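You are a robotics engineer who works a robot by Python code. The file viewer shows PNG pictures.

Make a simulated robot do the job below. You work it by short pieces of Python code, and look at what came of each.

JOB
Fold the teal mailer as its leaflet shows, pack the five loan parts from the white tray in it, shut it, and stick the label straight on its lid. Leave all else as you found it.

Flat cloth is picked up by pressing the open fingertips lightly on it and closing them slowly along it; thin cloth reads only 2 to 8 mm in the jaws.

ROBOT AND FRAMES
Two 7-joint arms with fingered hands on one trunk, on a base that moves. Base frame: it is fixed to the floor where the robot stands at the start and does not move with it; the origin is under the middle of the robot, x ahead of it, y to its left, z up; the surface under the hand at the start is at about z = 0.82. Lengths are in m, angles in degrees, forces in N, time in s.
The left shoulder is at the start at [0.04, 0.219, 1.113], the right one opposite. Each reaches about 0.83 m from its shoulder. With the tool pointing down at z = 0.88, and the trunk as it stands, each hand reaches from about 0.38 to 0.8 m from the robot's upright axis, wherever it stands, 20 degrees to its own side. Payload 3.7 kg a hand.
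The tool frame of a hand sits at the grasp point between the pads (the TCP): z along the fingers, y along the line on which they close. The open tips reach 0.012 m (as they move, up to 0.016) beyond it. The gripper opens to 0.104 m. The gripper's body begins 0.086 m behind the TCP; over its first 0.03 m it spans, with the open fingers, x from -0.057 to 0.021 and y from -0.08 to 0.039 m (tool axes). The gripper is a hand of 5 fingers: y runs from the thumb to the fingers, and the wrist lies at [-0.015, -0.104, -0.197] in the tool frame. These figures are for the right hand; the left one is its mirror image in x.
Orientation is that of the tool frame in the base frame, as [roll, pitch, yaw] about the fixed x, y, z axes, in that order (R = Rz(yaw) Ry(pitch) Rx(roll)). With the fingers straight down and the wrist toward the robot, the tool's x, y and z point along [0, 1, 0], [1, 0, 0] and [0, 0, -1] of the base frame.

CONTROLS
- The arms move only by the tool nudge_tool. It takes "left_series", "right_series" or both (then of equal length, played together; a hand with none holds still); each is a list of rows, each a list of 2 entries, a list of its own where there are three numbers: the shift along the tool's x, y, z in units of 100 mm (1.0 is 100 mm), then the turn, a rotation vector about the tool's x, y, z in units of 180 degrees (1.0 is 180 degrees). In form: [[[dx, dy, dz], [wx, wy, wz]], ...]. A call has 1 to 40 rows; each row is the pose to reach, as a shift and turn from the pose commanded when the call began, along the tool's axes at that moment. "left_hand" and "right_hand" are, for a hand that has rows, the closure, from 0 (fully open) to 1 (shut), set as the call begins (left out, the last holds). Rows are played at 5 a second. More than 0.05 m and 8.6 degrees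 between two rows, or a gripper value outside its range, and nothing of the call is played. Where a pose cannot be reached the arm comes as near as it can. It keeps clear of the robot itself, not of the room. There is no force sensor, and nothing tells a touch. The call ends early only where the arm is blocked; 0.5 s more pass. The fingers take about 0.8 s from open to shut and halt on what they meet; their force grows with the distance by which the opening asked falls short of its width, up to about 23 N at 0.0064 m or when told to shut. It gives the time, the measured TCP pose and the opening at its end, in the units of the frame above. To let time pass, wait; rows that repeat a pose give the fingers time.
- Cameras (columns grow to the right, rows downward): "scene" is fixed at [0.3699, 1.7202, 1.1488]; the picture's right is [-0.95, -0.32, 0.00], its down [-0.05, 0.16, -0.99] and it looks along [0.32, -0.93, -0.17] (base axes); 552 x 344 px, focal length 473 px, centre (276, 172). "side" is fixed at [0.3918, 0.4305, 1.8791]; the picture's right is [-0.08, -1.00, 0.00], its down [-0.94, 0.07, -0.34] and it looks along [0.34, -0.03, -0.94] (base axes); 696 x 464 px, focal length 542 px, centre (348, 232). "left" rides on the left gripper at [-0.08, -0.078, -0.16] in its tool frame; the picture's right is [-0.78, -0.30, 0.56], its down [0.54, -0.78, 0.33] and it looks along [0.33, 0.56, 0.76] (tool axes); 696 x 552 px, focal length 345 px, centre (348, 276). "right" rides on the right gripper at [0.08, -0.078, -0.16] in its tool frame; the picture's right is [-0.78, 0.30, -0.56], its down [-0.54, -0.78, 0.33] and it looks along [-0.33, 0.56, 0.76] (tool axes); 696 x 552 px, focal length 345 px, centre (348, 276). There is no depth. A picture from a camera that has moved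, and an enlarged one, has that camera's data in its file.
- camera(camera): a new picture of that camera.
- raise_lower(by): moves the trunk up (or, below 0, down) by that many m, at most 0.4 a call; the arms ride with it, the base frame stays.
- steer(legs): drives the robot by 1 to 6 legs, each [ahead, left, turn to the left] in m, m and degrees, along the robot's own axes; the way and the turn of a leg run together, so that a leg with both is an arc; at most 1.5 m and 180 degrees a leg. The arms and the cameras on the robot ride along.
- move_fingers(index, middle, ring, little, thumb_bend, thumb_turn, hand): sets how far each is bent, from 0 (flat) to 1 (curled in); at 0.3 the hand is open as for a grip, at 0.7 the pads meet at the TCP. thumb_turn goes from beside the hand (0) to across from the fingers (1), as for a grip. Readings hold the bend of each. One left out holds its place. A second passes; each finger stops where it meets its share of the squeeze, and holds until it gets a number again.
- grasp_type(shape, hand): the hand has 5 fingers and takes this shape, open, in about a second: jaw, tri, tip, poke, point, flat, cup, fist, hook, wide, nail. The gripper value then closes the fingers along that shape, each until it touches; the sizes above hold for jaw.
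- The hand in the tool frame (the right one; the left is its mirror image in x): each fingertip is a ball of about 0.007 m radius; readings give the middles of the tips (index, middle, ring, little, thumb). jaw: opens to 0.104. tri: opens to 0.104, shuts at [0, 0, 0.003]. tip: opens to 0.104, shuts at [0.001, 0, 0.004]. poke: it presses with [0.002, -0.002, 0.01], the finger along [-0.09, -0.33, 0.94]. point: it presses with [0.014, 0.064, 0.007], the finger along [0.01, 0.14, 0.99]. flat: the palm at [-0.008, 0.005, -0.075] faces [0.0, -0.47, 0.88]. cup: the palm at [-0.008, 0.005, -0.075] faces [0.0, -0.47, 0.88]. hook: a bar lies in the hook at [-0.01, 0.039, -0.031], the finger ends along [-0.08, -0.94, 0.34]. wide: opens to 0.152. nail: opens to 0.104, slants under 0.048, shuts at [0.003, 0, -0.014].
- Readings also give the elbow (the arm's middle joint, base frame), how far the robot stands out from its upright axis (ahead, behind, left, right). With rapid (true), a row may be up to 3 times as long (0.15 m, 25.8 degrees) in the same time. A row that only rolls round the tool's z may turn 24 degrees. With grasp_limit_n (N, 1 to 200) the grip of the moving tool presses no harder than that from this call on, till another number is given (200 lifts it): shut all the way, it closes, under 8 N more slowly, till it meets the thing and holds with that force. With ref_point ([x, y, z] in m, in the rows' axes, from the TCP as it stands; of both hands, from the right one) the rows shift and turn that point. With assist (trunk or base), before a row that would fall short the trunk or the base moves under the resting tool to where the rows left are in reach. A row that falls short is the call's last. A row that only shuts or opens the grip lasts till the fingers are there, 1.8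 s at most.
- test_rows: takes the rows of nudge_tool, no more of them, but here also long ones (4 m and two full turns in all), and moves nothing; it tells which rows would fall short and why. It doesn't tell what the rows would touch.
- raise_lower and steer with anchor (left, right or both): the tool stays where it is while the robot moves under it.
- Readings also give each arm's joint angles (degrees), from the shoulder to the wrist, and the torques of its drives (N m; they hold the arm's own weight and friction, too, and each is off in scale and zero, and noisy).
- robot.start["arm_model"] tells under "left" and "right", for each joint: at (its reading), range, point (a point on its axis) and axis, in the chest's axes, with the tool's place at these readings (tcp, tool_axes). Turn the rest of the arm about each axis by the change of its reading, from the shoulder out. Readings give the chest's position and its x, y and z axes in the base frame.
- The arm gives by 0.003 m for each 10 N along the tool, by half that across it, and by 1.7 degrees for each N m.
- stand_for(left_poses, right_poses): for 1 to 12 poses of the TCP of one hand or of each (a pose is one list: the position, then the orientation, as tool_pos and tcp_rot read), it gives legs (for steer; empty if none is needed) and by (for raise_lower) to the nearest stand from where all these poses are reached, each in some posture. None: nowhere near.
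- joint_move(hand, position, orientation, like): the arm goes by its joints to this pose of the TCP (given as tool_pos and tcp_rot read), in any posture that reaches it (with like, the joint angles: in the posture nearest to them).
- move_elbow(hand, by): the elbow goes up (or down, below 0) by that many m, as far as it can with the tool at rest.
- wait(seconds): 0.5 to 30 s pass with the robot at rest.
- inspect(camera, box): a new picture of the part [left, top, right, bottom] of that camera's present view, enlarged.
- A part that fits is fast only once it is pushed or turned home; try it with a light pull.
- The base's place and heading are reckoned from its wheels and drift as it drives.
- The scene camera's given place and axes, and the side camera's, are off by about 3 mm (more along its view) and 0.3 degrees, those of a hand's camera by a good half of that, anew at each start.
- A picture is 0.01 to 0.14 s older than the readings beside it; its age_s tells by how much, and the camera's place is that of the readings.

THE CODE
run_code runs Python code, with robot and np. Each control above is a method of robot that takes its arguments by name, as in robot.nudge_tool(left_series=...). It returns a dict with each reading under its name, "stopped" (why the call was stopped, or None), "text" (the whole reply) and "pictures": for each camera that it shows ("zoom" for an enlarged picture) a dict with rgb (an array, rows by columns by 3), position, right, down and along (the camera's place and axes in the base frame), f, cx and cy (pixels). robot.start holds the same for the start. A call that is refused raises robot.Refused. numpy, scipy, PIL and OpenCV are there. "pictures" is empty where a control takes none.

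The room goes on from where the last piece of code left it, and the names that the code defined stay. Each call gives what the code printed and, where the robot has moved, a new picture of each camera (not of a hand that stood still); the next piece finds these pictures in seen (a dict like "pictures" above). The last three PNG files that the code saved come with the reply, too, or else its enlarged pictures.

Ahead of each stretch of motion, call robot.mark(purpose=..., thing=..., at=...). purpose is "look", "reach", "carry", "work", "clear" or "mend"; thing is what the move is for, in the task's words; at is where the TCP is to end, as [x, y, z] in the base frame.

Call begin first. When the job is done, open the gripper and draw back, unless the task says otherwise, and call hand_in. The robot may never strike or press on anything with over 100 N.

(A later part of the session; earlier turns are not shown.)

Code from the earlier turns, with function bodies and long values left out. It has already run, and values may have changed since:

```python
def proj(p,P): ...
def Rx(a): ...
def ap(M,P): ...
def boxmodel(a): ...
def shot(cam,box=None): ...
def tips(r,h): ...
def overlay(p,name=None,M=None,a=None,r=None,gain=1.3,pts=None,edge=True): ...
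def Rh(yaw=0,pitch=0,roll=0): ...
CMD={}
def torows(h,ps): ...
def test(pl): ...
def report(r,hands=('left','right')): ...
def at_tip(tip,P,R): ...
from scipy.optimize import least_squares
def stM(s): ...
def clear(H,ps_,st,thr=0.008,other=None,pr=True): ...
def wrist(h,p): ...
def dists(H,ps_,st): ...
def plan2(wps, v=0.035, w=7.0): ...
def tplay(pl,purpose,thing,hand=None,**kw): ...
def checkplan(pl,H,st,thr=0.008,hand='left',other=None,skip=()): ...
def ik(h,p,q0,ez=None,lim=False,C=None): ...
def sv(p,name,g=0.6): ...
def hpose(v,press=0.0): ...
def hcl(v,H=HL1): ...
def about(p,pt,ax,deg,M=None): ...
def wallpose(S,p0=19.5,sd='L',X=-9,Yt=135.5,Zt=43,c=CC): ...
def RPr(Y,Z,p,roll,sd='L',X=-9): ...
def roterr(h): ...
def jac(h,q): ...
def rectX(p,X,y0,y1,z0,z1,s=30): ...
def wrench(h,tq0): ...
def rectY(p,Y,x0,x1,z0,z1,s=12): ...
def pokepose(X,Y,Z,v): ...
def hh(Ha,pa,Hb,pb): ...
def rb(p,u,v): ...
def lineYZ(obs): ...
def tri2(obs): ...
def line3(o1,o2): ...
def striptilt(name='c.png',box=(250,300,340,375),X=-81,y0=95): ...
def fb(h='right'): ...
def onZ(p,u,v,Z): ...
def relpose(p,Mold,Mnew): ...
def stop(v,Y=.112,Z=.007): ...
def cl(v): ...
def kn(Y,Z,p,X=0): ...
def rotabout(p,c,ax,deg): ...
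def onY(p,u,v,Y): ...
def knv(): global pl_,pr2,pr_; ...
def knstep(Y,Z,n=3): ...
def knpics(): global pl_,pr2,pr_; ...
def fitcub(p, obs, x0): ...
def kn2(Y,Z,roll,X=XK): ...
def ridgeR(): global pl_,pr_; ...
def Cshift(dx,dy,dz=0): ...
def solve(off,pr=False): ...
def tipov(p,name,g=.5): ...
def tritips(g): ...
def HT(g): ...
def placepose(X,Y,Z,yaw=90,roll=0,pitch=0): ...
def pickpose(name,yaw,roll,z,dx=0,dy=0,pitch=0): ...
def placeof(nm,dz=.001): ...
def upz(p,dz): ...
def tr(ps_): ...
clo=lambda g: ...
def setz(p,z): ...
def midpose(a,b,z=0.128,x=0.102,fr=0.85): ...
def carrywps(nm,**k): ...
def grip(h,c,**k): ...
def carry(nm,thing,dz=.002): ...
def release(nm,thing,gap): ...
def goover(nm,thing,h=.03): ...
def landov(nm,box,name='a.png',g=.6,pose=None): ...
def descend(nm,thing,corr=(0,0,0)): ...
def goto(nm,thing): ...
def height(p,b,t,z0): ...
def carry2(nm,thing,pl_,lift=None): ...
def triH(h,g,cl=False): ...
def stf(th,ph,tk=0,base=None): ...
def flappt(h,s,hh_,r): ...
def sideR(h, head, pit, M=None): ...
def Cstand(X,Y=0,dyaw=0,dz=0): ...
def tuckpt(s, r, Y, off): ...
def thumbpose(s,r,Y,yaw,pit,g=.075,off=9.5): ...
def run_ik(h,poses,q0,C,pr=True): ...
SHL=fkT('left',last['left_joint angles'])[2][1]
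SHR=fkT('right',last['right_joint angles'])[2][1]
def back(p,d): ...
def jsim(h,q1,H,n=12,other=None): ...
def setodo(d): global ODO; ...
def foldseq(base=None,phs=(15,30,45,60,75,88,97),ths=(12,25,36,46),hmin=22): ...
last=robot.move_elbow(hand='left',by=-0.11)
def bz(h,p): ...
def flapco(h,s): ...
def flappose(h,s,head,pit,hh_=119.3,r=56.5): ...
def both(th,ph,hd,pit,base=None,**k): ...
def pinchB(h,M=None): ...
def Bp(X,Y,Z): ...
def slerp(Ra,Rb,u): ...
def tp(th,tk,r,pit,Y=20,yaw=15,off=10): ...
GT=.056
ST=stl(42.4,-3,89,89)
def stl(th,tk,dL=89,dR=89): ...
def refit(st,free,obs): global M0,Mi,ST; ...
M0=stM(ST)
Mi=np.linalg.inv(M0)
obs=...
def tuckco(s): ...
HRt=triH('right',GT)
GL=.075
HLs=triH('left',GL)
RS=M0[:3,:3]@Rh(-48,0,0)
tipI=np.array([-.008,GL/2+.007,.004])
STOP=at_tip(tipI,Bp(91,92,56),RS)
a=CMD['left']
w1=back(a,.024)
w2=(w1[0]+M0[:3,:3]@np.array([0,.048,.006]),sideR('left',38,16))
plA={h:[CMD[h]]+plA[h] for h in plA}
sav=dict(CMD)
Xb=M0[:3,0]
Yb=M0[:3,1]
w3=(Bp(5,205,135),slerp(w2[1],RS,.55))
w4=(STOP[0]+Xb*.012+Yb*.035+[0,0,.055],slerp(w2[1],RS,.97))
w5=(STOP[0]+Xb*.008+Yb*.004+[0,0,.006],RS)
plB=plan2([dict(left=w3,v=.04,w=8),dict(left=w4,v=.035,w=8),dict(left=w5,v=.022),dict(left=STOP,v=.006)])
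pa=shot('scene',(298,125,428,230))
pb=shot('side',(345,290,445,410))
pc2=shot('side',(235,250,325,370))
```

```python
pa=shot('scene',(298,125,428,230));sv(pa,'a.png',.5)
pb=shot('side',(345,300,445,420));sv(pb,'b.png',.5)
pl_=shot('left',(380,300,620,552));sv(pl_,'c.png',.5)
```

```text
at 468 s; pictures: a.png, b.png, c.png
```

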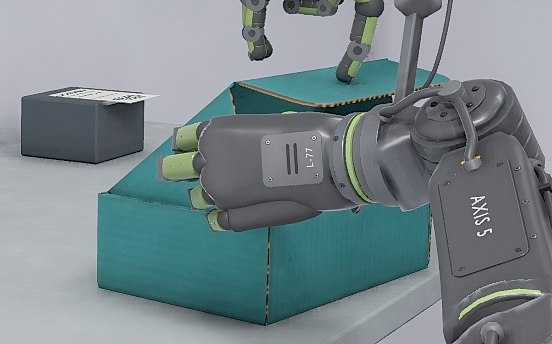

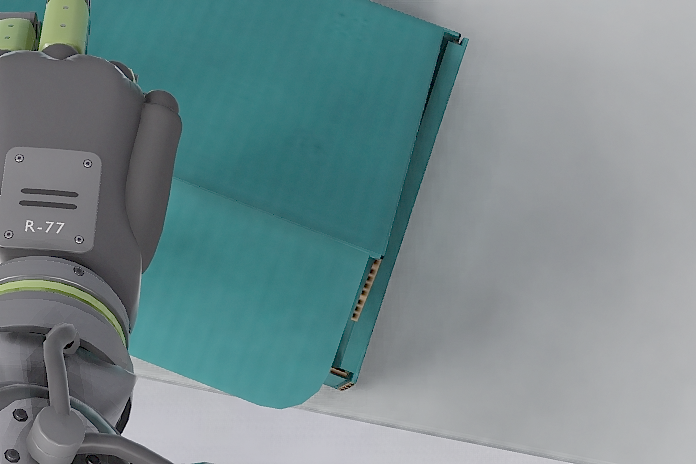

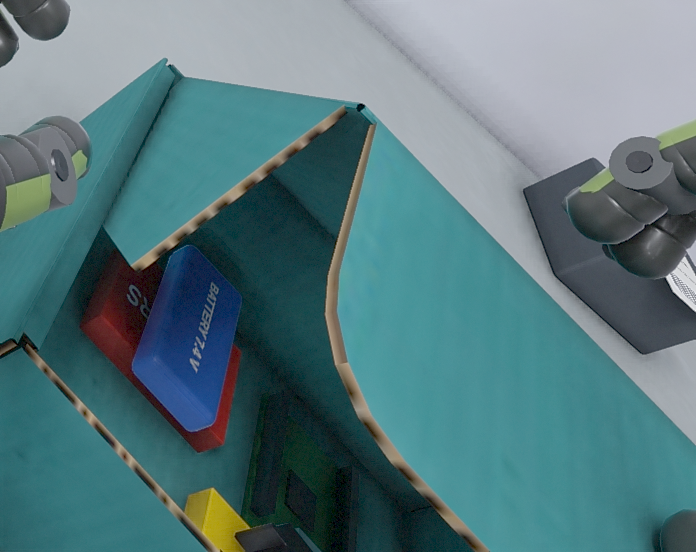

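```python
obs=[('lid',(321,-115,-3),pb,382,259),('lid',(321,115,-3),pc2,307,256),('back',(160,-123,-3),pb,460,34),('back',(160,123,-3),pc2,421,53),
 ('SL',(-83,126,-3),pa,265,324),('SL',(83,126,-3),pa,98,286),('SL',(83,205,-3),pa,98,194),('lid',(321,115,-3),pa,234,82),('tuck',(393,85,-1.5),pa,330,105),('tuck',(393,-85,-3),pb,262,406)]
refit(stl(51,47),['x','y','yaw','lid','B','tuck'],obs)
TH=ST['lid']+ST['B']-90;print('theta',TH,tuckco(ST))
for th,tk,r,pit in[(TH,38,52,12),(TH,38,64,12),(TH,55,63,13),(TH,75,58,16),(TH,95,52,18),(TH+1,114,46,18),(58,114,43,20),(65,114,39,22),(72,112,34,26)]:
    p=tp(th,tk,r,pit,22);print(round(th),tk,(ap(Mi,p[0])*1e3).round(),clear(HRt,p,stl(th,tk),.02,(HLs,STOP)))
```

```text
{'x': 0.1142, 'y': 0.5545, 'yaw': -9.7, 'lid': 51.3, 'B': 89.1, 'tuck': 50.8} res mm [0.2, -0.8, 0.4, -0.5, 0.2, -0.1, 1.0, -0.2, 0.2, 0.7, -0.8, 0.8, 0.2, -0.0, 0.4, -0.8, 4.8, 0.4, -3.8, -0.5]
theta 50.39463508292704 [4936.2   20.  -489.9]
50 38 [-765.   31.  211.] [('tuck', 'palm', -20.4)]
50 38 [-777.   31.  212.] [('tuck', 'palm', -20.0)]
50 55 [6617.   31. 1088.] [('tuck', 'flange', -33.1)]
50 75 [14532.    31.  4824.] [('tuck', 'wrist', -54.0)]
50 95 [20691.    31. 11043.] [('tuck', 'wrist', -33.9)]
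51 114 [24349.    31. 18992.] [('tuck', 'th0', -12.0)]
58 114 [24913.    30. 21825.] [('tuck', 'th1', -9.7)]
65 114 [25149.    30. 24879.] [('back', 'th2', -8.0), ('tuck', 'th1', -9.7)]
72 112 [25086.    30. 27064.] [('tuck', 'th1', -9.3)]
at 468 s; pictures: none, as the robot has not moved
```

```python
TH=0.003
THE=ST['lid']+ST['B']-90;print('theta',THE,tuckco(ST),M0[2,3])
for th,tk,r,pit in[(THE,38,52,12),(THE,38,64,12),(THE,55,63,13),(THE,75,58,16),(THE,95,52,18),(THE+1,114,46,18),(58,114,43,20),(65,114,39,22),(72,112,34,26)]:
    p=tp(th,tk,r,pit,22);print(round(th),tk,(ap(Mi,p[0])*1e3).round(),clear(HRt,p,stl(th,tk),.02,(HLs,STOP)))
```

```text
theta 50.39463508292704 [37. 20. -9.] 0.003
50 38 [-60.  31. 201.] [('tuck', 'thT', 0.5)]
50 38 [-72.  31. 202.] [('lid', 'idxT', 17.4), ('tuck', 'thT', 0.5)]
50 55 [-71.  31. 184.] [('lid', 'idxT', -0.2), ('tuck', 'idxT', -0.2)]
50 75 [-62.  31. 167.] [('lid', 'idxT', -6.7), ('tuck', 'thT', 0.5)]
50 95 [-47.  31. 156.] [('lid', 'idxT', -4.6), ('tuck', 'thT', 0.5)]
51 114 [-32.  31. 149.] [('lid', 'ring2', -1.0), ('tuck', 'ring2', 0.2)]
58 114 [-38.  30. 136.] [('lid', 'idxT', 1.2), ('tuck', 'thT', 0.5)]
65 114 [-43.  30. 122.] [('lid', 'idxT', 1.2), ('tuck', 'thT', 0.5)]
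72 112 [-48.  30. 111.] [('front', 'thT', 7.3), ('lid', 'idxT', 3.5), ('tuck', 'thT', 0.5)]
at 468 s; pictures: none, as the robot has not moved
```

```python
def tp2(th,tk,r,pit,Y=24,yaw=15,roll=-6,off=9.3,base=None):
    s=stl(th,tk);return at_tip(np.array([0,-.036,.0035]),tuckpt(s,r,Y,off),M0[:3,:3]@Rh(yaw,pit,roll))
for th,tk,r,pit in[(THE,40,50,14),(THE,38,63,17),(THE,55,62,22),(THE,75,57,26),(THE,95,51,25),(THE+1,114,45,22),(58,114,42,22),(65,114,39,23),(72,112,35,25)]:
    p=tp2(th,tk,r,pit);print(round(th),tk,(ap(Mi,p[0])*1e3).round(),clear(HRt,p,stl(th,tk),.02,(HLs,STOP)))
RS=M0[:3,:3]@Rh(-48,0,0);STOP=at_tip(tipI,Bp(91,92,56),RS);Xb=M0[:3,0];Yb=M0[:3,1];a=CMD['left']
w3=(Bp(5,205,135),slerp(a[1],RS,.55));w4=(STOP[0]+Xb*.012+Yb*.035+[0,0,.055],slerp(a[1],RS,.97));w5=(STOP[0]+Xb*.008+Yb*.004+[0,0,.006],RS)
plB=plan2([dict(left=w3,right=CMD['right'],v=.04,w=8),dict(left=w4,right=CMD['right'],v=.035,w=8),dict(left=w5,right=tp2(THE,40,42,13,22,roll=-2),v=.02),dict(left=STOP,right=tp2(THE,38,62,17),v=.008)])
checkplan(plB,HLs,ST,.012,'left',other=HRt);test(plB)
```

```text
50 40 [-59.  33. 201.] [('tuck', 'thT', 0.3)]
50 38 [-72.  33. 205.] [('tuck', 'thT', 0.3)]
50 55 [-73.  33. 189.] [('lid', 'idxT', 9.8), ('tuck', 'thT', 0.3)]
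50 75 [-63.  32. 173.] [('lid', 'idxT', 0.3), ('tuck', 'thT', 0.3)]
50 95 [-48.  32. 161.] [('lid', 'idxT', 0.7), ('tuck', 'thT', 0.2)]
51 114 [-33.  33. 153.] [('lid', 'ring2', 3.0), ('tuck', 'thT', 0.1)]
58 114 [-38.  33. 139.] [('lid', 'idxT', 3.7), ('tuck', 'thT', 0.1)]
65 114 [-43.  33. 123.] [('lid', 'idxT', 2.1), ('tuck', 'thT', 0.0)]
72 112 [-47.  32. 110.] [('front', 'thT', 6.9), ('lid', 'idxT', 1.7), ('tuck', 'thT', -0.0)]
left (16, [('back', 'idxT', 10.7), ('lid', 'idxT', 11.7)])
left (17, [('back', 'idxT', 7.7), ('lid', 'idx2', 10.4)])
left (18, [('back', 'idxT', 4.8), ('lid', 'idx2', 7.7)])
left (19, [('back', 'idxT', 1.8), ('lid', 'idx2', 4.6)])
left (20, [('back', 'idxT', 0.1), ('lid', 'idx2', 2.9)])
left rows 21
every row is in reach
left fingertips at the last pose, as now bent (base frame): [[0.672, 0.49, 0.879], [0.689, 0.495, 0.88], [0.697, 0.522, 0.939], [0.708, 0.526, 0.945], [0.67, 0.525, 0.88]]
right fingertips at the last pose, as now bent (base frame): [[0.545, 0.48, 1.033], [0.542, 0.463, 1.035], [0.483, 0.463, 1.081], [0.478, 0.452, 1.088], [0.476, 0.483, 1.014]]
at 468 s; pictures: scene, side
```

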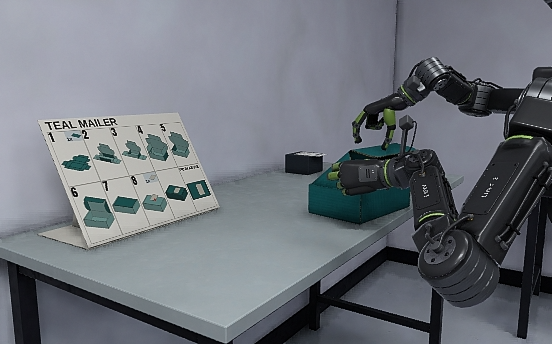

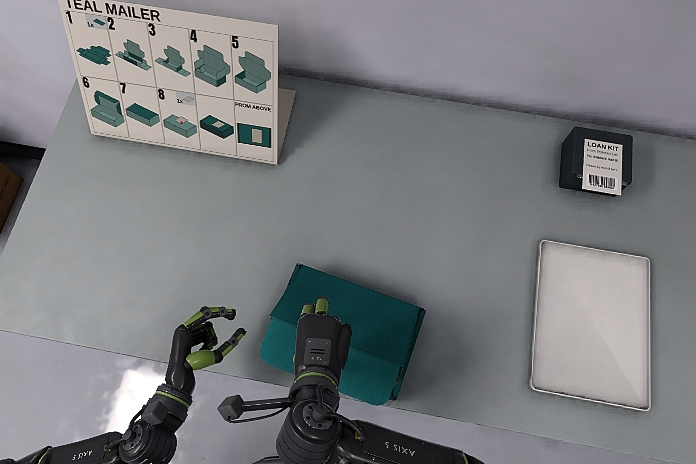

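```python
plB=plan2([dict(left=w3,right=CMD['right'],v=.04,w=8),dict(left=w4,right=CMD['right'],v=.035,w=8),dict(left=w5,right=tp2(THE,40,42,13,22,roll=-2),v=.02),dict(left=STOP,right=tp2(THE,38,60,17),v=.007)])
tplay(plB,'reach','back wall of the mailer','left',lh=clo(GL),grasp_limit_n=200)
print((ap(Mi,tips(last,'left'))*1e3).round(1)[[0,1,4]],tuckco(stl(THE,38)))
pa=shot('scene',(285,115,425,230));overlay(pa,'a.png',M0,stl(THE,38),last)
pb=shot('side',(345,300,445,420));overlay(pb,'b.png',M0,stl(THE,38),last)
pc2=shot('side',(235,230,335,370));tipov(pc2,'c.png',.5)
```

```text
left TCP [203.3 671.3  62.7] err [ 0.8 -0.4 -0.3] rot err 0.2 gap 0.0752 q [77.6, 33.2, -75.0, 73.5, 85.6, -58.4, -13.1] elbow [-57. 959. 241.]
right TCP [ 51.7 598.3 207.7] err [-0.2 -0.4  0.2] rot err 0.3 gap 0.0547 q [93.6, 16.3, -79.1, 116.4, 43.5, -98.3, 77.5] elbow [-115.  295.  322.]
[[ 90.9  91.8  55.6]
 [105.  103.2  55. ]
 [ 38.  163.8  56.8]] [ 58.8  24.2 -10.8]
at 473 s; pictures: scene, right, left, side, a.png, b.png, c.png
```

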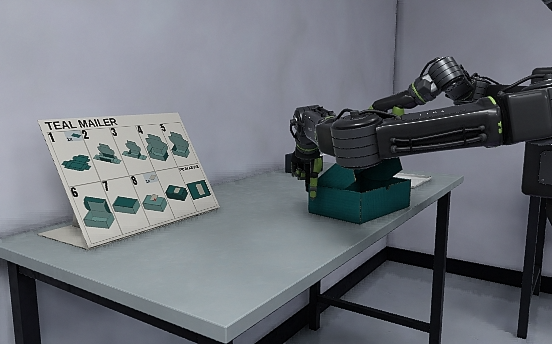

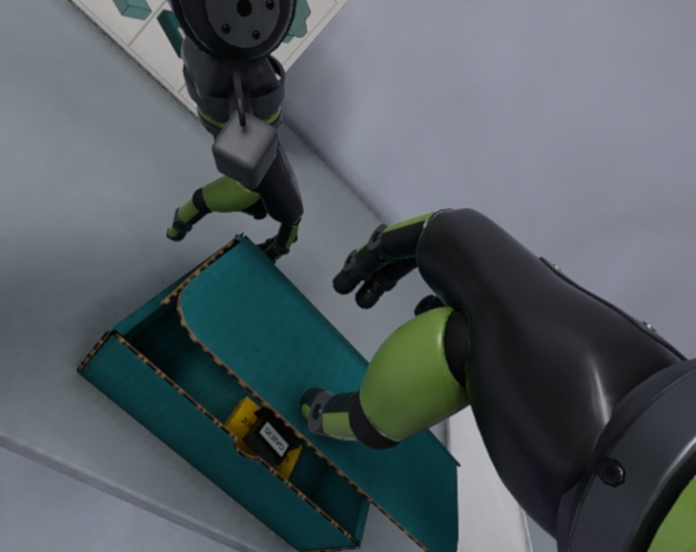

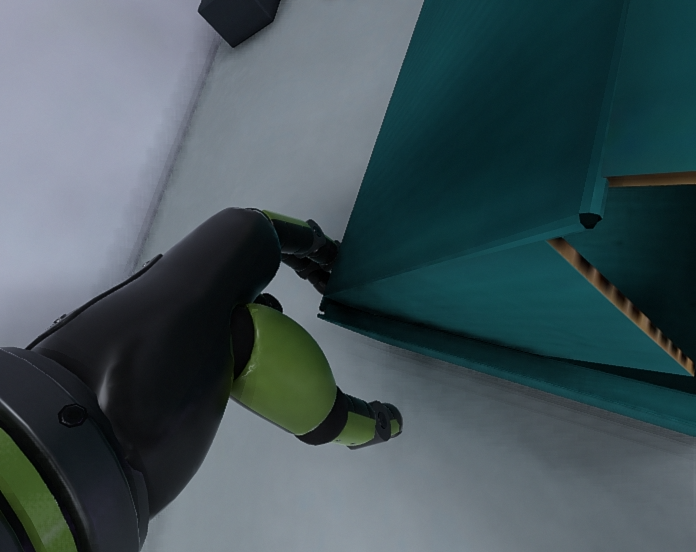

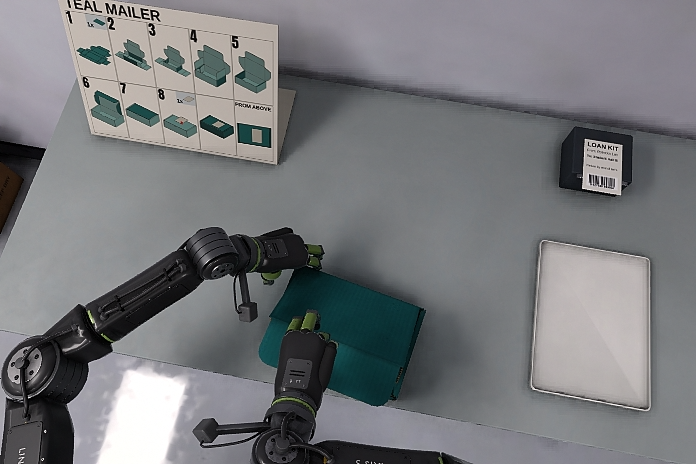

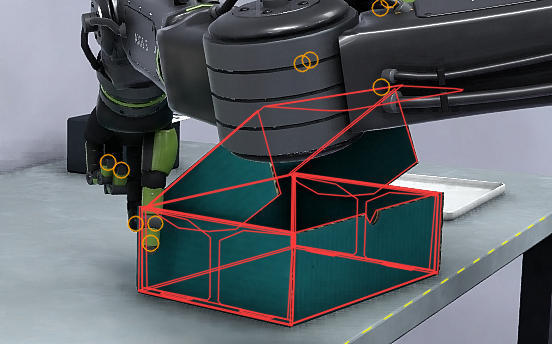

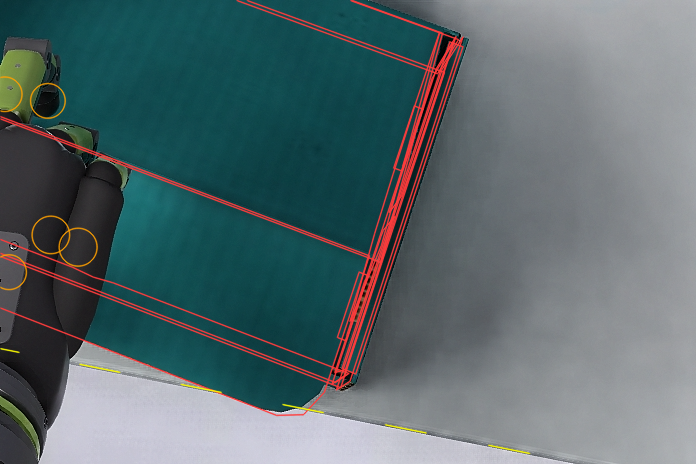

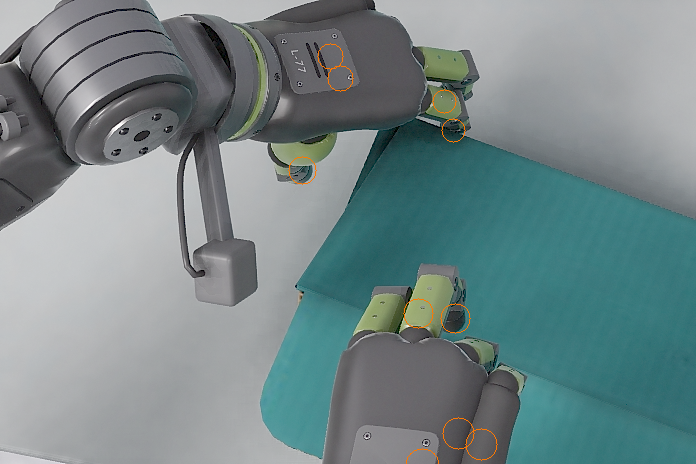

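```python
arc2=[(THE,50,60,21,8),(THE,63,58,24,6.5),(THE,76,55,26,6),(THE,88,52,26,6)]
pl=plan2([dict(right=tp2(th,tk,r,pit,off=o),v=.010) for th,tk,r,pit,o in arc2])
tplay(pl,'work','tuck flap','right');report(last,['left']);print(last['right_fingertips'],last['left_fingertips'][0])
def views(s):
    global pa,pb,pc2
    pa=shot('scene',(298,135,428,230));overlay(pa,'a.png',stM(s),s,last)
    pb=shot('side',(345,300,445,420));overlay(pb,'b.png',stM(s),s,last)
    pc2=shot('left',(300,100,696,450));overlay(pc2,'c.png',stM(s),s,last)
views(stl(THE,88))
```

```text
right TCP [ 67.3 595.3 166.6] err [-2.5  0.4 -0. ] rot err 0.3 gap 0.0553 q [89.1, 18.3, -87.9, 119.8, 27.0, -94.1, 83.8] elbow [-119.  284.  288.]
left TCP [203.2 671.2  62.9] err [ 0.8 -0.6 -0.1] rot err 0.1 gap 0.0752 q [77.8, 33.1, -74.9, 73.4, 85.7, -58.5, -13.1] elbow [-59. 961. 240.]
[[0.009, 0.0359, 0.0045], [-0.0089, 0.0351, 0.0044], [-0.0256, -0.0066, -0.0554], [-0.0373, -0.0087, -0.0618], [-0.0002, -0.036, 0.0034]] [-0.0087, 0.0437, 0.0042]
at 474 s; pictures: scene, right, side, a.png, b.png, c.png
```

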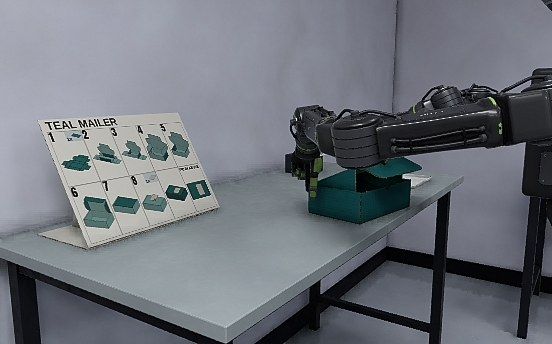

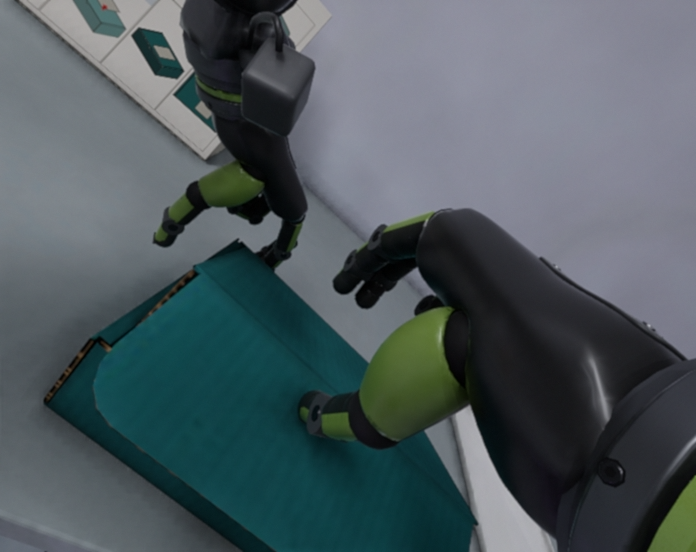

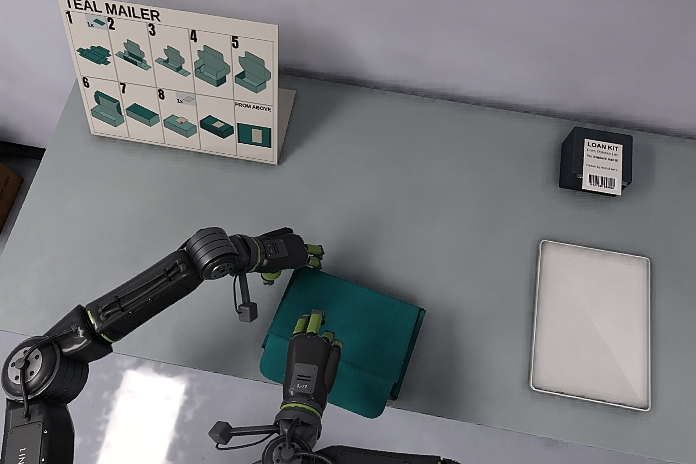

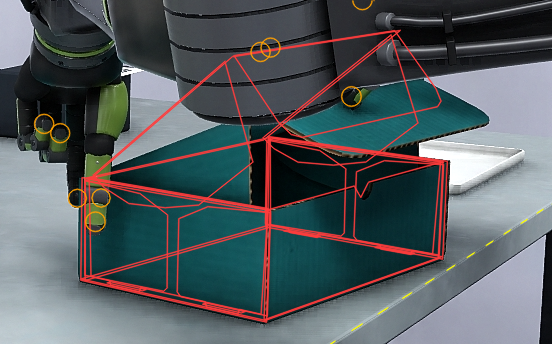

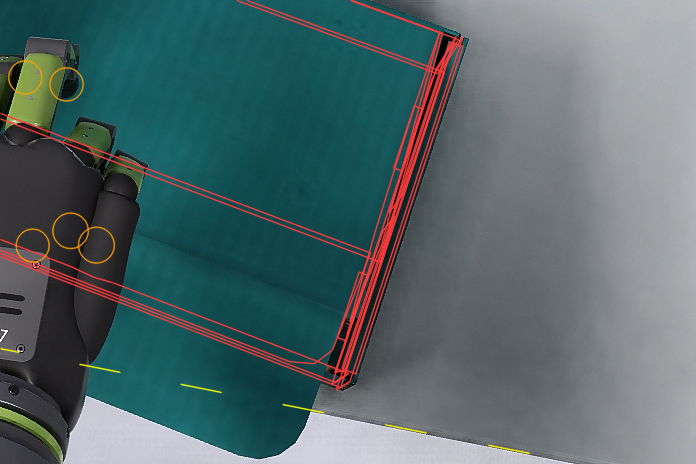

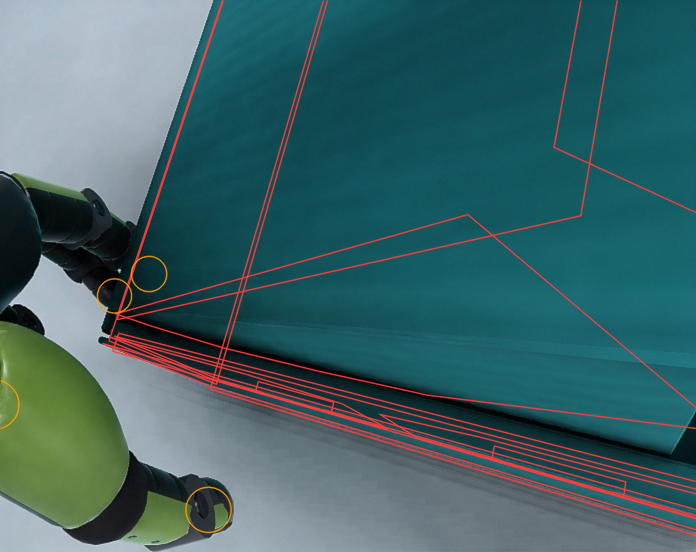

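```python
pa=shot('scene',(298,135,428,230));sv(pa,'a.png',.5)
pb=shot('side',(345,300,445,425));sv(pb,'b.png',.5)
pc2=shot('side',(235,280,335,400));sv(pc2,'c.png',.5)
```

```text
at 474 s; pictures: a.png, b.png, c.png
```

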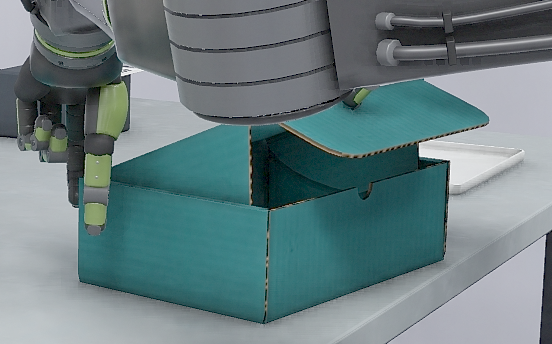

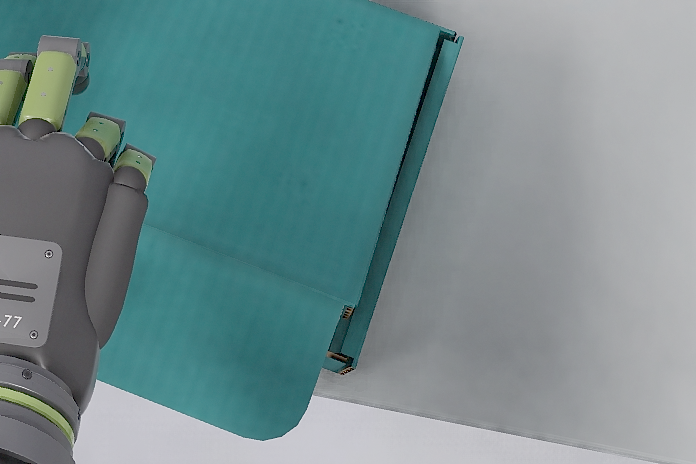

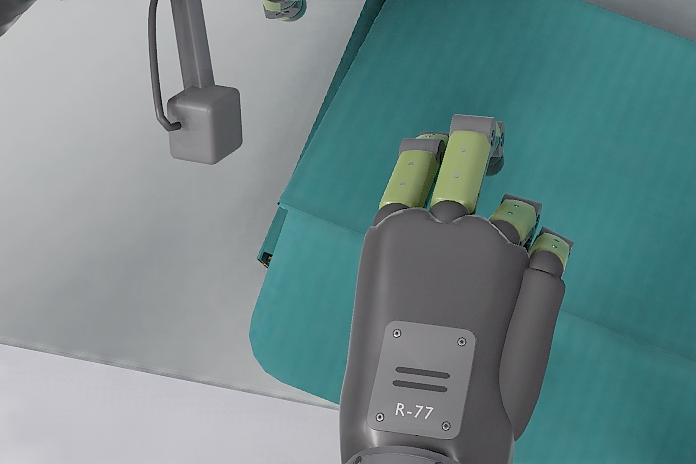

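```python
def fitlid(obs,edge,st,free,D0=72,freeD=False):
    # edge: points on the tuck's free edge (pic,u,v,Yguess)
    def mk(v):
        s=dict(st);s.update(dict(zip(free,v)));return s
    n=len(free)
    def f(v):
        s=mk(v[:n]);M=stM(s);P=boxmodel(s);out=[];D=v[n]
        L=list(obs)+[('tuck',(321+D,v[n+1+i],-1.5),p,u,w) for i,(p,u,w,y) in enumerate(edge)]
        for pan,xy,p,u,w in L:
            X=ap(M@P[pan][0],np.array(xy)/1e3);d=(X-p['position'])@p['along'];out+=list((proj(p,X)-[u,w])*d/p['f']*1e3)
        return np.array(out+[(D-D0)*(.01 if freeD else 10)])
    r=least_squares(f,[st[k] for k in free]+[D0]+[e[3] for e in edge],x_scale=[.001 if k in'xy' else 1 for k in free]+[1]*(1+len(edge)),loss='soft_l1',f_scale=2)
    s=mk(r.x[:n]);print({k:round(float(s[k]),4 if k in'xy' else 1) for k in free},'theta %.1f'%(s['lid']+s['B']-90),'D,Y',r.x[n:].round(1),'res',f(r.x).round(1).tolist());return s
obs=[('lid',(321,-115,-3),pb,354,307),('lid',(321,115,-3),pc2,279,205),('back',(160,-123,-3),pb,455,33),
 ('SL',(-83,126,-3),pa,263,323),('SL',(83,126,-3),pa,79,280),('SL',(-83,205,-3),pa,266,210),('SR',(-83,-126,-3),pa,444,259),('SL',(-83,205,-3),pc2,257,260),('SR',(-83,-205,-3),pb,356,368)]
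edge=[(pb,100,379,-15),(pb,243,437,-80),(pc2,290,384,85),(pa,365,156,75),(pa,470,130,-65)]
s1=fitlid(obs,edge,stl(68,45),['x','y','yaw','lid','tuck'],freeD=True)
overlay(pa,'a.png',stM(s1),s1,last)
```

```text
{'x': 0.1143, 'y': 0.5547, 'yaw': -9.8, 'lid': 67.0, 'tuck': 46.1} theta 66.1 D,Y [ 71.3 -19.9 -88.   85.   82.7 -65.8] res [0.4, 0.2, -0.2, -0.0, 0.3, -0.2, 0.3, -0.0, -0.9, 0.6, 0.6, 0.6, 0.3, -0.3, 0.1, -0.8, -0.5, 0.2, -0.1, 0.3, 0.1, -0.3, -0.0, 0.0, 0.0, 0.1, -0.0, -0.1, -0.0]
at 474 s; pictures: a.png
```

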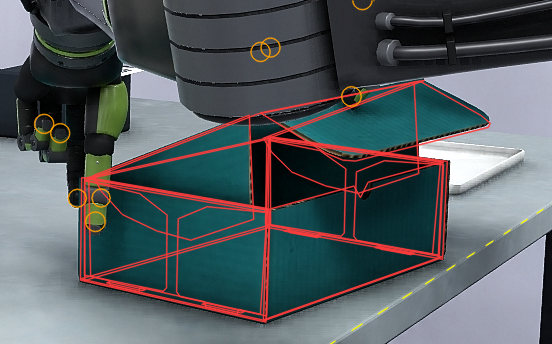

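```python
ST=s1;M0=stM(ST);Mi=np.linalg.inv(M0);print(tuckco(ST))
def tipXZ(th,tk,r=71.5,z=-3):
    return (ap(boxmodel(stl(th,tk))['tuck'][0],np.array([321+r,0,z])/1e3)*1e3)[[0,2]]
print('front wall top',[(ap(boxmodel(ST)['front'][0],np.array([-160,0,z])/1e3)*1e3).round(1) for z in(0,-3)])
for th in(56,58,60,62,64,66,68,70):
    print(th,[tuple(tipXZ(th,tk).round().astype(int).tolist()) for tk in(80,90,100,105,110,115)])
def pinchR(s,beta,alpha):
    A=(stM(s)@boxmodel(s)['tuck'][0])[:3,:3]   # x: toward tip, y: left, z: inner normal
    y=-A[:,2];z=-A[:,0]*np.cos(np.radians(beta))+A[:,1]*np.sin(np.radians(beta));R=np.c_[np.cross(y,z),y,z]
    return R@Rx(alpha)
def tpinch(th,tk,alpha,r=57,Y=50,beta=28):
    s=stl(th,tk);return at_tip(np.array([0,-.002,.003]),tuckpt(s,r,Y,0),pinchR(s,beta,alpha))
for al in(20,-20): print(al,(Mi[:3,:3]@tpinch(66,40,al)[1][:,2]).round(2))
```

```text
[16.2 23.4 -9.5]
front wall top [array([-80.,   0.,  77.]), array([-83.,   0.,  77.])]
56 [(-101, 117), (-92, 109), (-81, 102), (-75, 100), (-69, 98), (-63, 97)]
58 [(-103, 110), (-93, 102), (-82, 97), (-76, 94), (-70, 93), (-64, 92)]
60 [(-104, 104), (-94, 96), (-83, 91), (-77, 89), (-71, 87), (-64, 86)]
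62 [(-105, 97), (-94, 90), (-83, 85), (-77, 83), (-71, 82), (-65, 81)]
64 [(-105, 91), (-95, 84), (-83, 79), (-77, 78), (-71, 77), (-65, 76)]
66 [(-106, 84), (-95, 78), (-83, 73), (-77, 72), (-71, 71), (-65, 71)]
68 [(-106, 77), (-95, 72), (-83, 68), (-77, 67), (-71, 66), (-64, 66)]
70 [(-106, 71), (-94, 65), (-82, 62), (-76, 61), (-70, 61), (-64, 61)]
20 [ 0.89  0.44 -0.1 ]
-20 [0.7  0.44 0.56]
at 474 s; pictures: none, as the robot has not moved
```

```python
def chk(beta,Y=50,pr=True):
    G=tpinch(66,39,16,beta=beta,Y=Y);PREP=tpinch(66,39,16,r=57+32,beta=beta,Y=Y-10);a=CMD['right']
    w1=(a[0]+M0[:3,:3]@np.array([-.012,0,.028]),slerp(a[1],G[1],.1));w2=(Bp(-120,30,195),slerp(a[1],G[1],.5));w3=(Bp(-163,36,150),slerp(a[1],G[1],.9))
    pl=plan2([dict(right=w1,v=.025),dict(right=w2,v=.035,w=8),dict(right=w3,v=.035,w=8),dict(right=PREP,v=.02)])
    fold=[tpinch(th,tk,al,beta=beta,Y=Y) for th,tk,al in[(66,39,16),(60,42,8),(59,55,14),(59,70,24),(59,82,32),(59,92,38)]]
    if pr:
        checkplan(pl,triH('right',.034),stl(66,39),.012,'right',other=HLs)
        for p,(th,tk) in zip(fold,[(66,39),(60,42),(59,55),(59,70),(59,82),(59,92)]): print(th,tk,(ap(Mi,p[0])*1e3).round(),'wrist',(ap(Mi,wrist('right',p))*1e3).round(),clear(triH('right',.001,True),p,stl(th,tk),.015,(HLs,STOP)))
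        print([float(round(np.linalg.norm(wrist('right',p)-SHR),3)) for p in pl['right']])
    print(beta,Y,len(pl['right']),robot.test_rows(right_series=torows('right',pl['right']+fold))['text'].split('\n')[0])
    return pl
pl=chk(28);chk(40,pr=False)
print(clear(HLs,STOP,stl(59,45),.03))
```

```text
right rows 11
66 39 [-122.   49.  130.] wrist [-290.  -67.   37.] [('tuck', 'thT', -3.3)]
60 42 [-115.   49.  147.] wrist [-274.  -63.   36.] [('tuck', 'thT', -3.1)]
59 55 [-110.   49.  138.] wrist [-257.  -66.   14.] [('tuck', 'thT', -3.2)]
59 70 [-103.   49.  125.] wrist [-240.  -69.   -6.] [('tuck', 'thT', -3.6)]
59 82 [-94.  49. 117.] wrist [-226.  -68.  -21.] [('tuck', 'thT', -4.0)]
59 92 [-86.  49. 111.] wrist [-211.  -67.  -34.] [('front', 'th1', 4.5), ('tuck', 'th2', -5.6)]
[0.337, 0.317, 0.292, 0.27, 0.256, 0.251, 0.258, 0.278, 0.307, 0.334, 0.351]
28 50 11 every row is in reach
40 50 11 every row is in reach
[('back', 'idxT', -0.2), ('lid', 'idx2', 2.8), ('eBL', 'ring2', 17.8), ('dL', 'idx2', 20.2), ('SL', 'ring2', 14.6), ('stL', 'ring2', 16.6), ('iL', 'ring2', 19.9)]
at 474 s; pictures: scene, side
```

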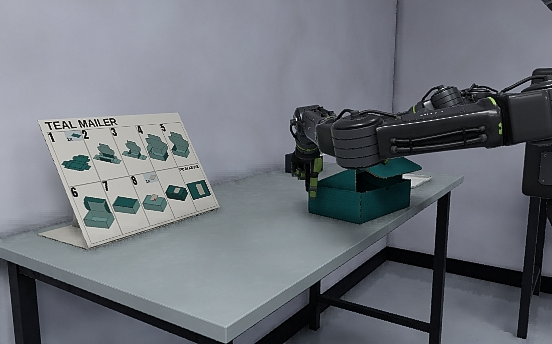

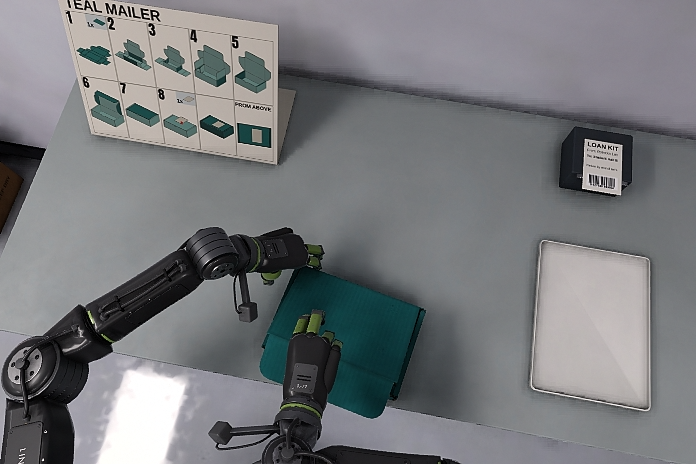

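```python
tplay(pl,'mend','tuck flap','right',rh=clo(.034))
pa=shot('scene',(298,135,448,240));overlay(pa,'a.png',M0,stl(66,39),last)
pb=shot('side',(260,300,445,430));overlay(pb,'b.png',M0,stl(66,39),last)
pc2=shot('right');overlay(pc2,'c.png',M0,stl(66,39),last)
```

```text
right TCP [-29.6 619.4 123.6] err [ 0.1  0.3 -1. ] rot err 0.4 gap 0.034 q [63.0, 23.2, -122.8, 118.3, -80.3, -94.8, 103.7] elbow [-170.  266.  151.]
at 478 s; pictures: scene, right, side, a.png, b.png, c.png
```

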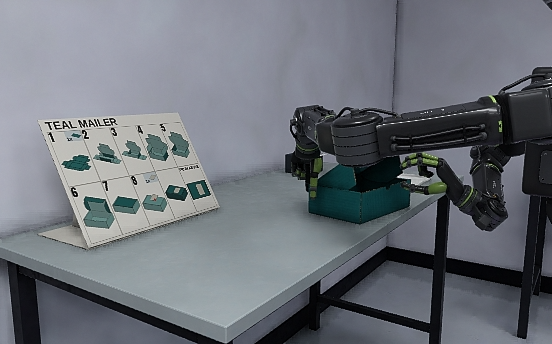

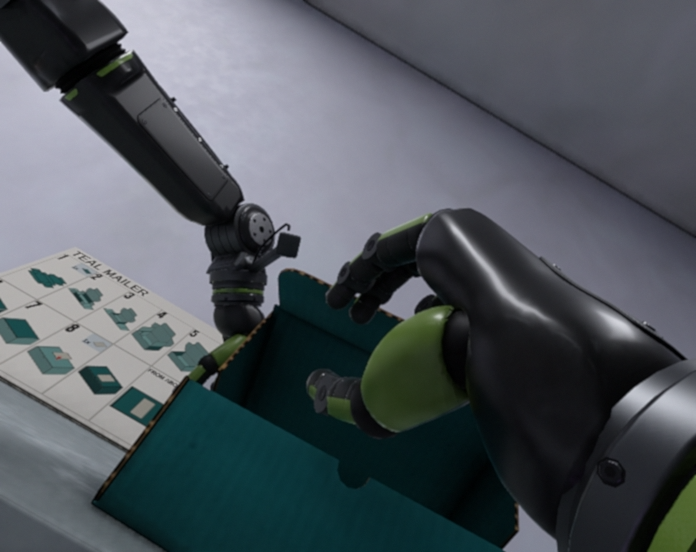

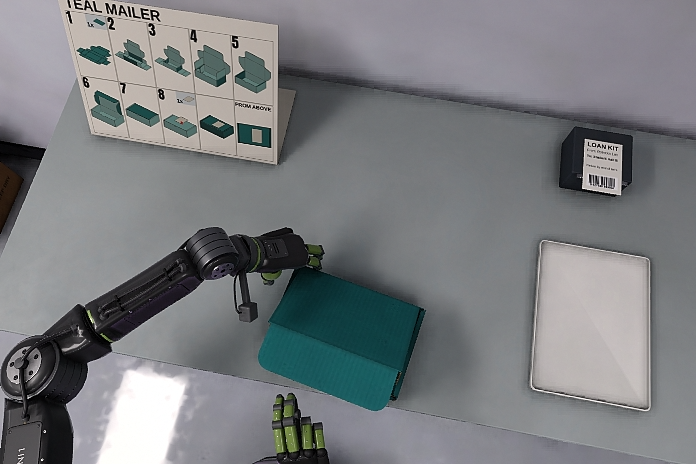

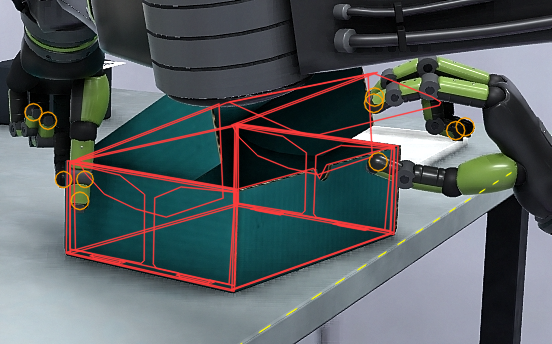

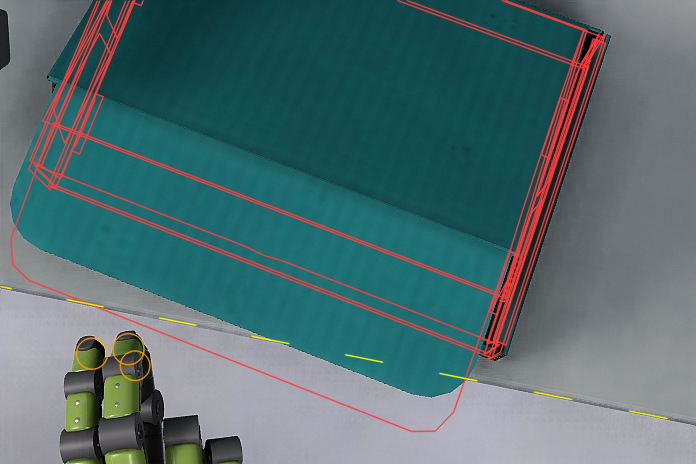

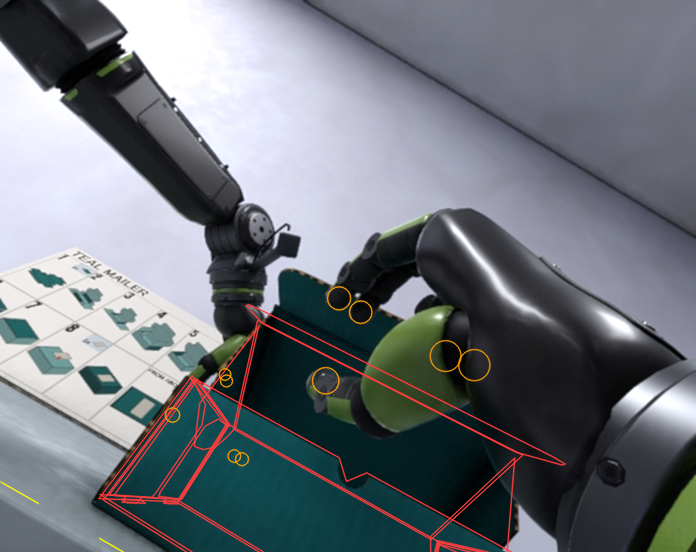

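```python
pb=shot('side',(250,295,445,425));sv(pb,'b.png',.5)
pc2=shot('right',(190,250,540,552));sv(pc2,'c.png',.45)
sv(pa,'a.png',.5)
```

```text
at 478 s; pictures: b.png, c.png, a.png
```

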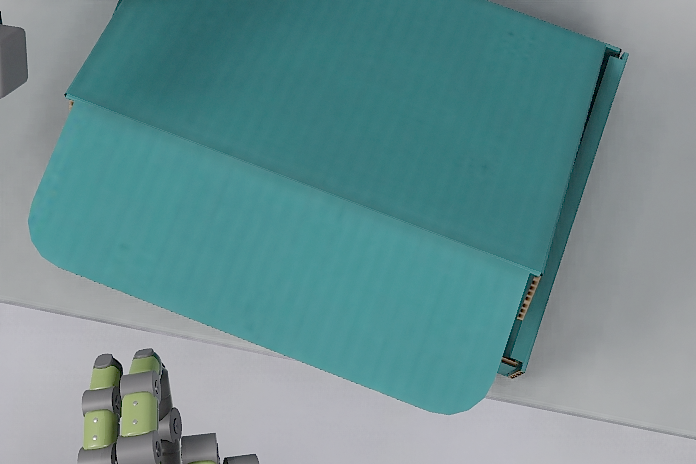

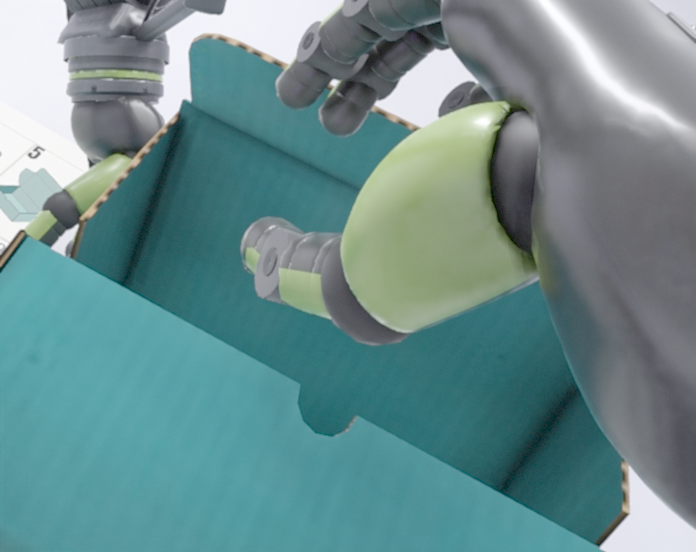

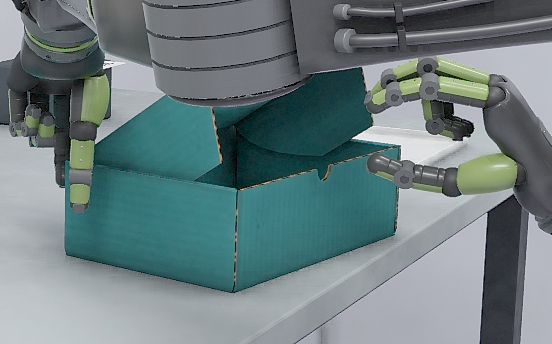

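```python
obs=[('lid',(321,-115,-3),pb,541,274),('lid',(321,115,-3),pb,66,96),('back',(160,-123,-3),pb,620,50),('SR',(-83,-205,-3),pb,526,373),
 ('SL',(-83,126,-3),pa,233,292),('SL',(83,126,-3),pa,66,255),('dL',(290,184,-1.5),pa,221,160)]
s1=fitlid(obs,[(pb,80,275,80),(pb,420,409,-80),(pc2,254,51,70),(pc2,414,128,-10)],stl(52,35),['x','y','yaw','lid','tuck'],D0=71.3)
s2=fitlid(obs,[(pb,80,275,80),(pb,420,409,-80)],stl(52,35),['x','y','yaw','lid','tuck'],D0=71.3)
overlay(pc2,'c.png',stM(s1),s1,last)
```

```text
{'x': 0.1136, 'y': 0.5547, 'yaw': -9.7, 'lid': 55.4, 'tuck': 37.2} theta 54.5 D,Y [ 71.3  77.7 -83.7  81.   11. ] res [0.2, 0.0, 0.0, -0.8, 0.4, 0.0, -0.7, 0.1, 0.1, 0.3, -1.0, -0.6, 1.8, 0.6, -0.1, 0.2, 0.1, -0.3, -0.0, 0.0, 0.0, -0.0, 0.0]
{'x': 0.1136, 'y': 0.5547, 'yaw': -9.7, 'lid': 55.4, 'tuck': 37.7} theta 54.5 D,Y [ 71.3  77.8 -83.7] res [0.2, 0.0, 0.0, -0.8, 0.4, 0.0, -0.7, 0.1, 0.1, 0.3, -1.0, -0.6, 1.8, 0.6, -0.1, 0.2, 0.1, -0.3, 0.0]
at 478 s; pictures: c.png
```

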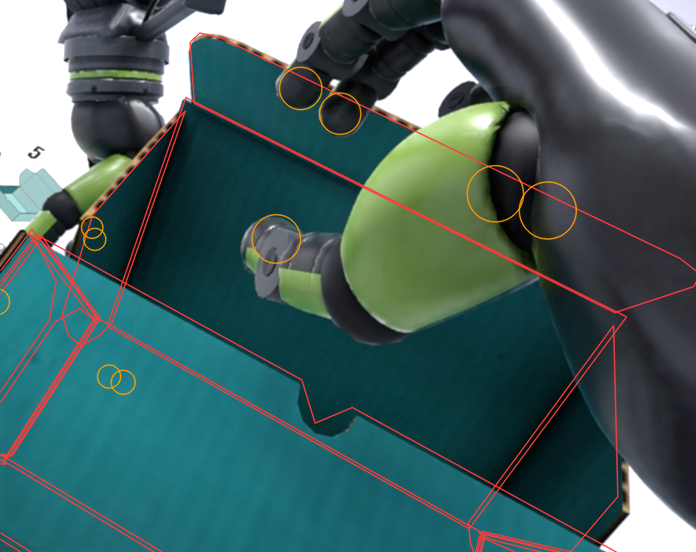

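```python
ST=s1;M0=stM(ST);Mi=np.linalg.inv(M0)
G=tpinch(54.5,37.3,4);PREP=tpinch(54.5,37.3,4,r=57+34,Y=44)
pl=plan2([dict(right=PREP,v=.028),dict(right=G,v=.014)])
checkplan(pl,triH('right',.034),ST,.010,'right',other=HLs)
FOLD=[(54.5,50,10),(54.5,62,17),(54.5,74,24),(54.5,86,31),(54.5,98,38)]
for th,tk,al in FOLD:
    p=tpinch(th,tk,al);print(th,tk,(ap(Mi,p[0])*1e3).round(),'wrist',(ap(Mi,wrist('right',p))*1e3).round(),clear(triH('right',.001,True),p,stl(th,tk),.02,(HLs,STOP)))
print(tr(pl['right']+[tpinch(*x) for x in FOLD]))
tplay(pl,'mend','tuck flap','right')
def tuckall(s):
    t=ap(np.linalg.inv(stM(s)@boxmodel(s)['tuck'][0]),tips(last,'right')[[0,1,4]])*1e3;return (t-[321,0,-1.5]).round(1)
print(tuckall(ST))
pc2=shot('right',(190,230,540,532));overlay(pc2,'c.png',M0,ST,last)
```

```text
right (4, [('tuck', 'ring2', 9.6)])
right (5, [('tuck', 'ring2', 1.6)])
right rows 6
54.5 50 [-106.   49.  158.] wrist [-264.  -64.   46.] [('tuck', 'thT', -3.1)]
54.5 62 [-102.   49.  147.] wrist [-250.  -67.   26.] [('tuck', 'thT', -3.3)]
54.5 74 [-96.  49. 136.] wrist [-235.  -69.    6.] [('tuck', 'thT', -3.6)]
54.5 86 [-88.  49. 128.] wrist [-218.  -69.  -11.] [('front', 'th1', 19.9), ('tuck', 'thT', -3.9)]
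54.5 98 [-78.  49. 121.] wrist [-199.  -67.  -27.] [('front', 'th1', 6.5), ('tuck', 'th2', -5.6)]
every row is in reach
right TCP [ 16.1 621.7 173.3] err [ 0.6  0.9 -0.5] rot err 0.3 gap 0.0338 q [65.5, 24.8, -112.0, 118.8, -73.1, -87.6, 109.0] elbow [-162.  256.  164.]
[[ 58.   60.2 -25.3]
 [ 50.1  45.2 -25.5]
 [ 59.1  49.7  23.1]]
at 479 s; pictures: scene, right, side, c.png
```

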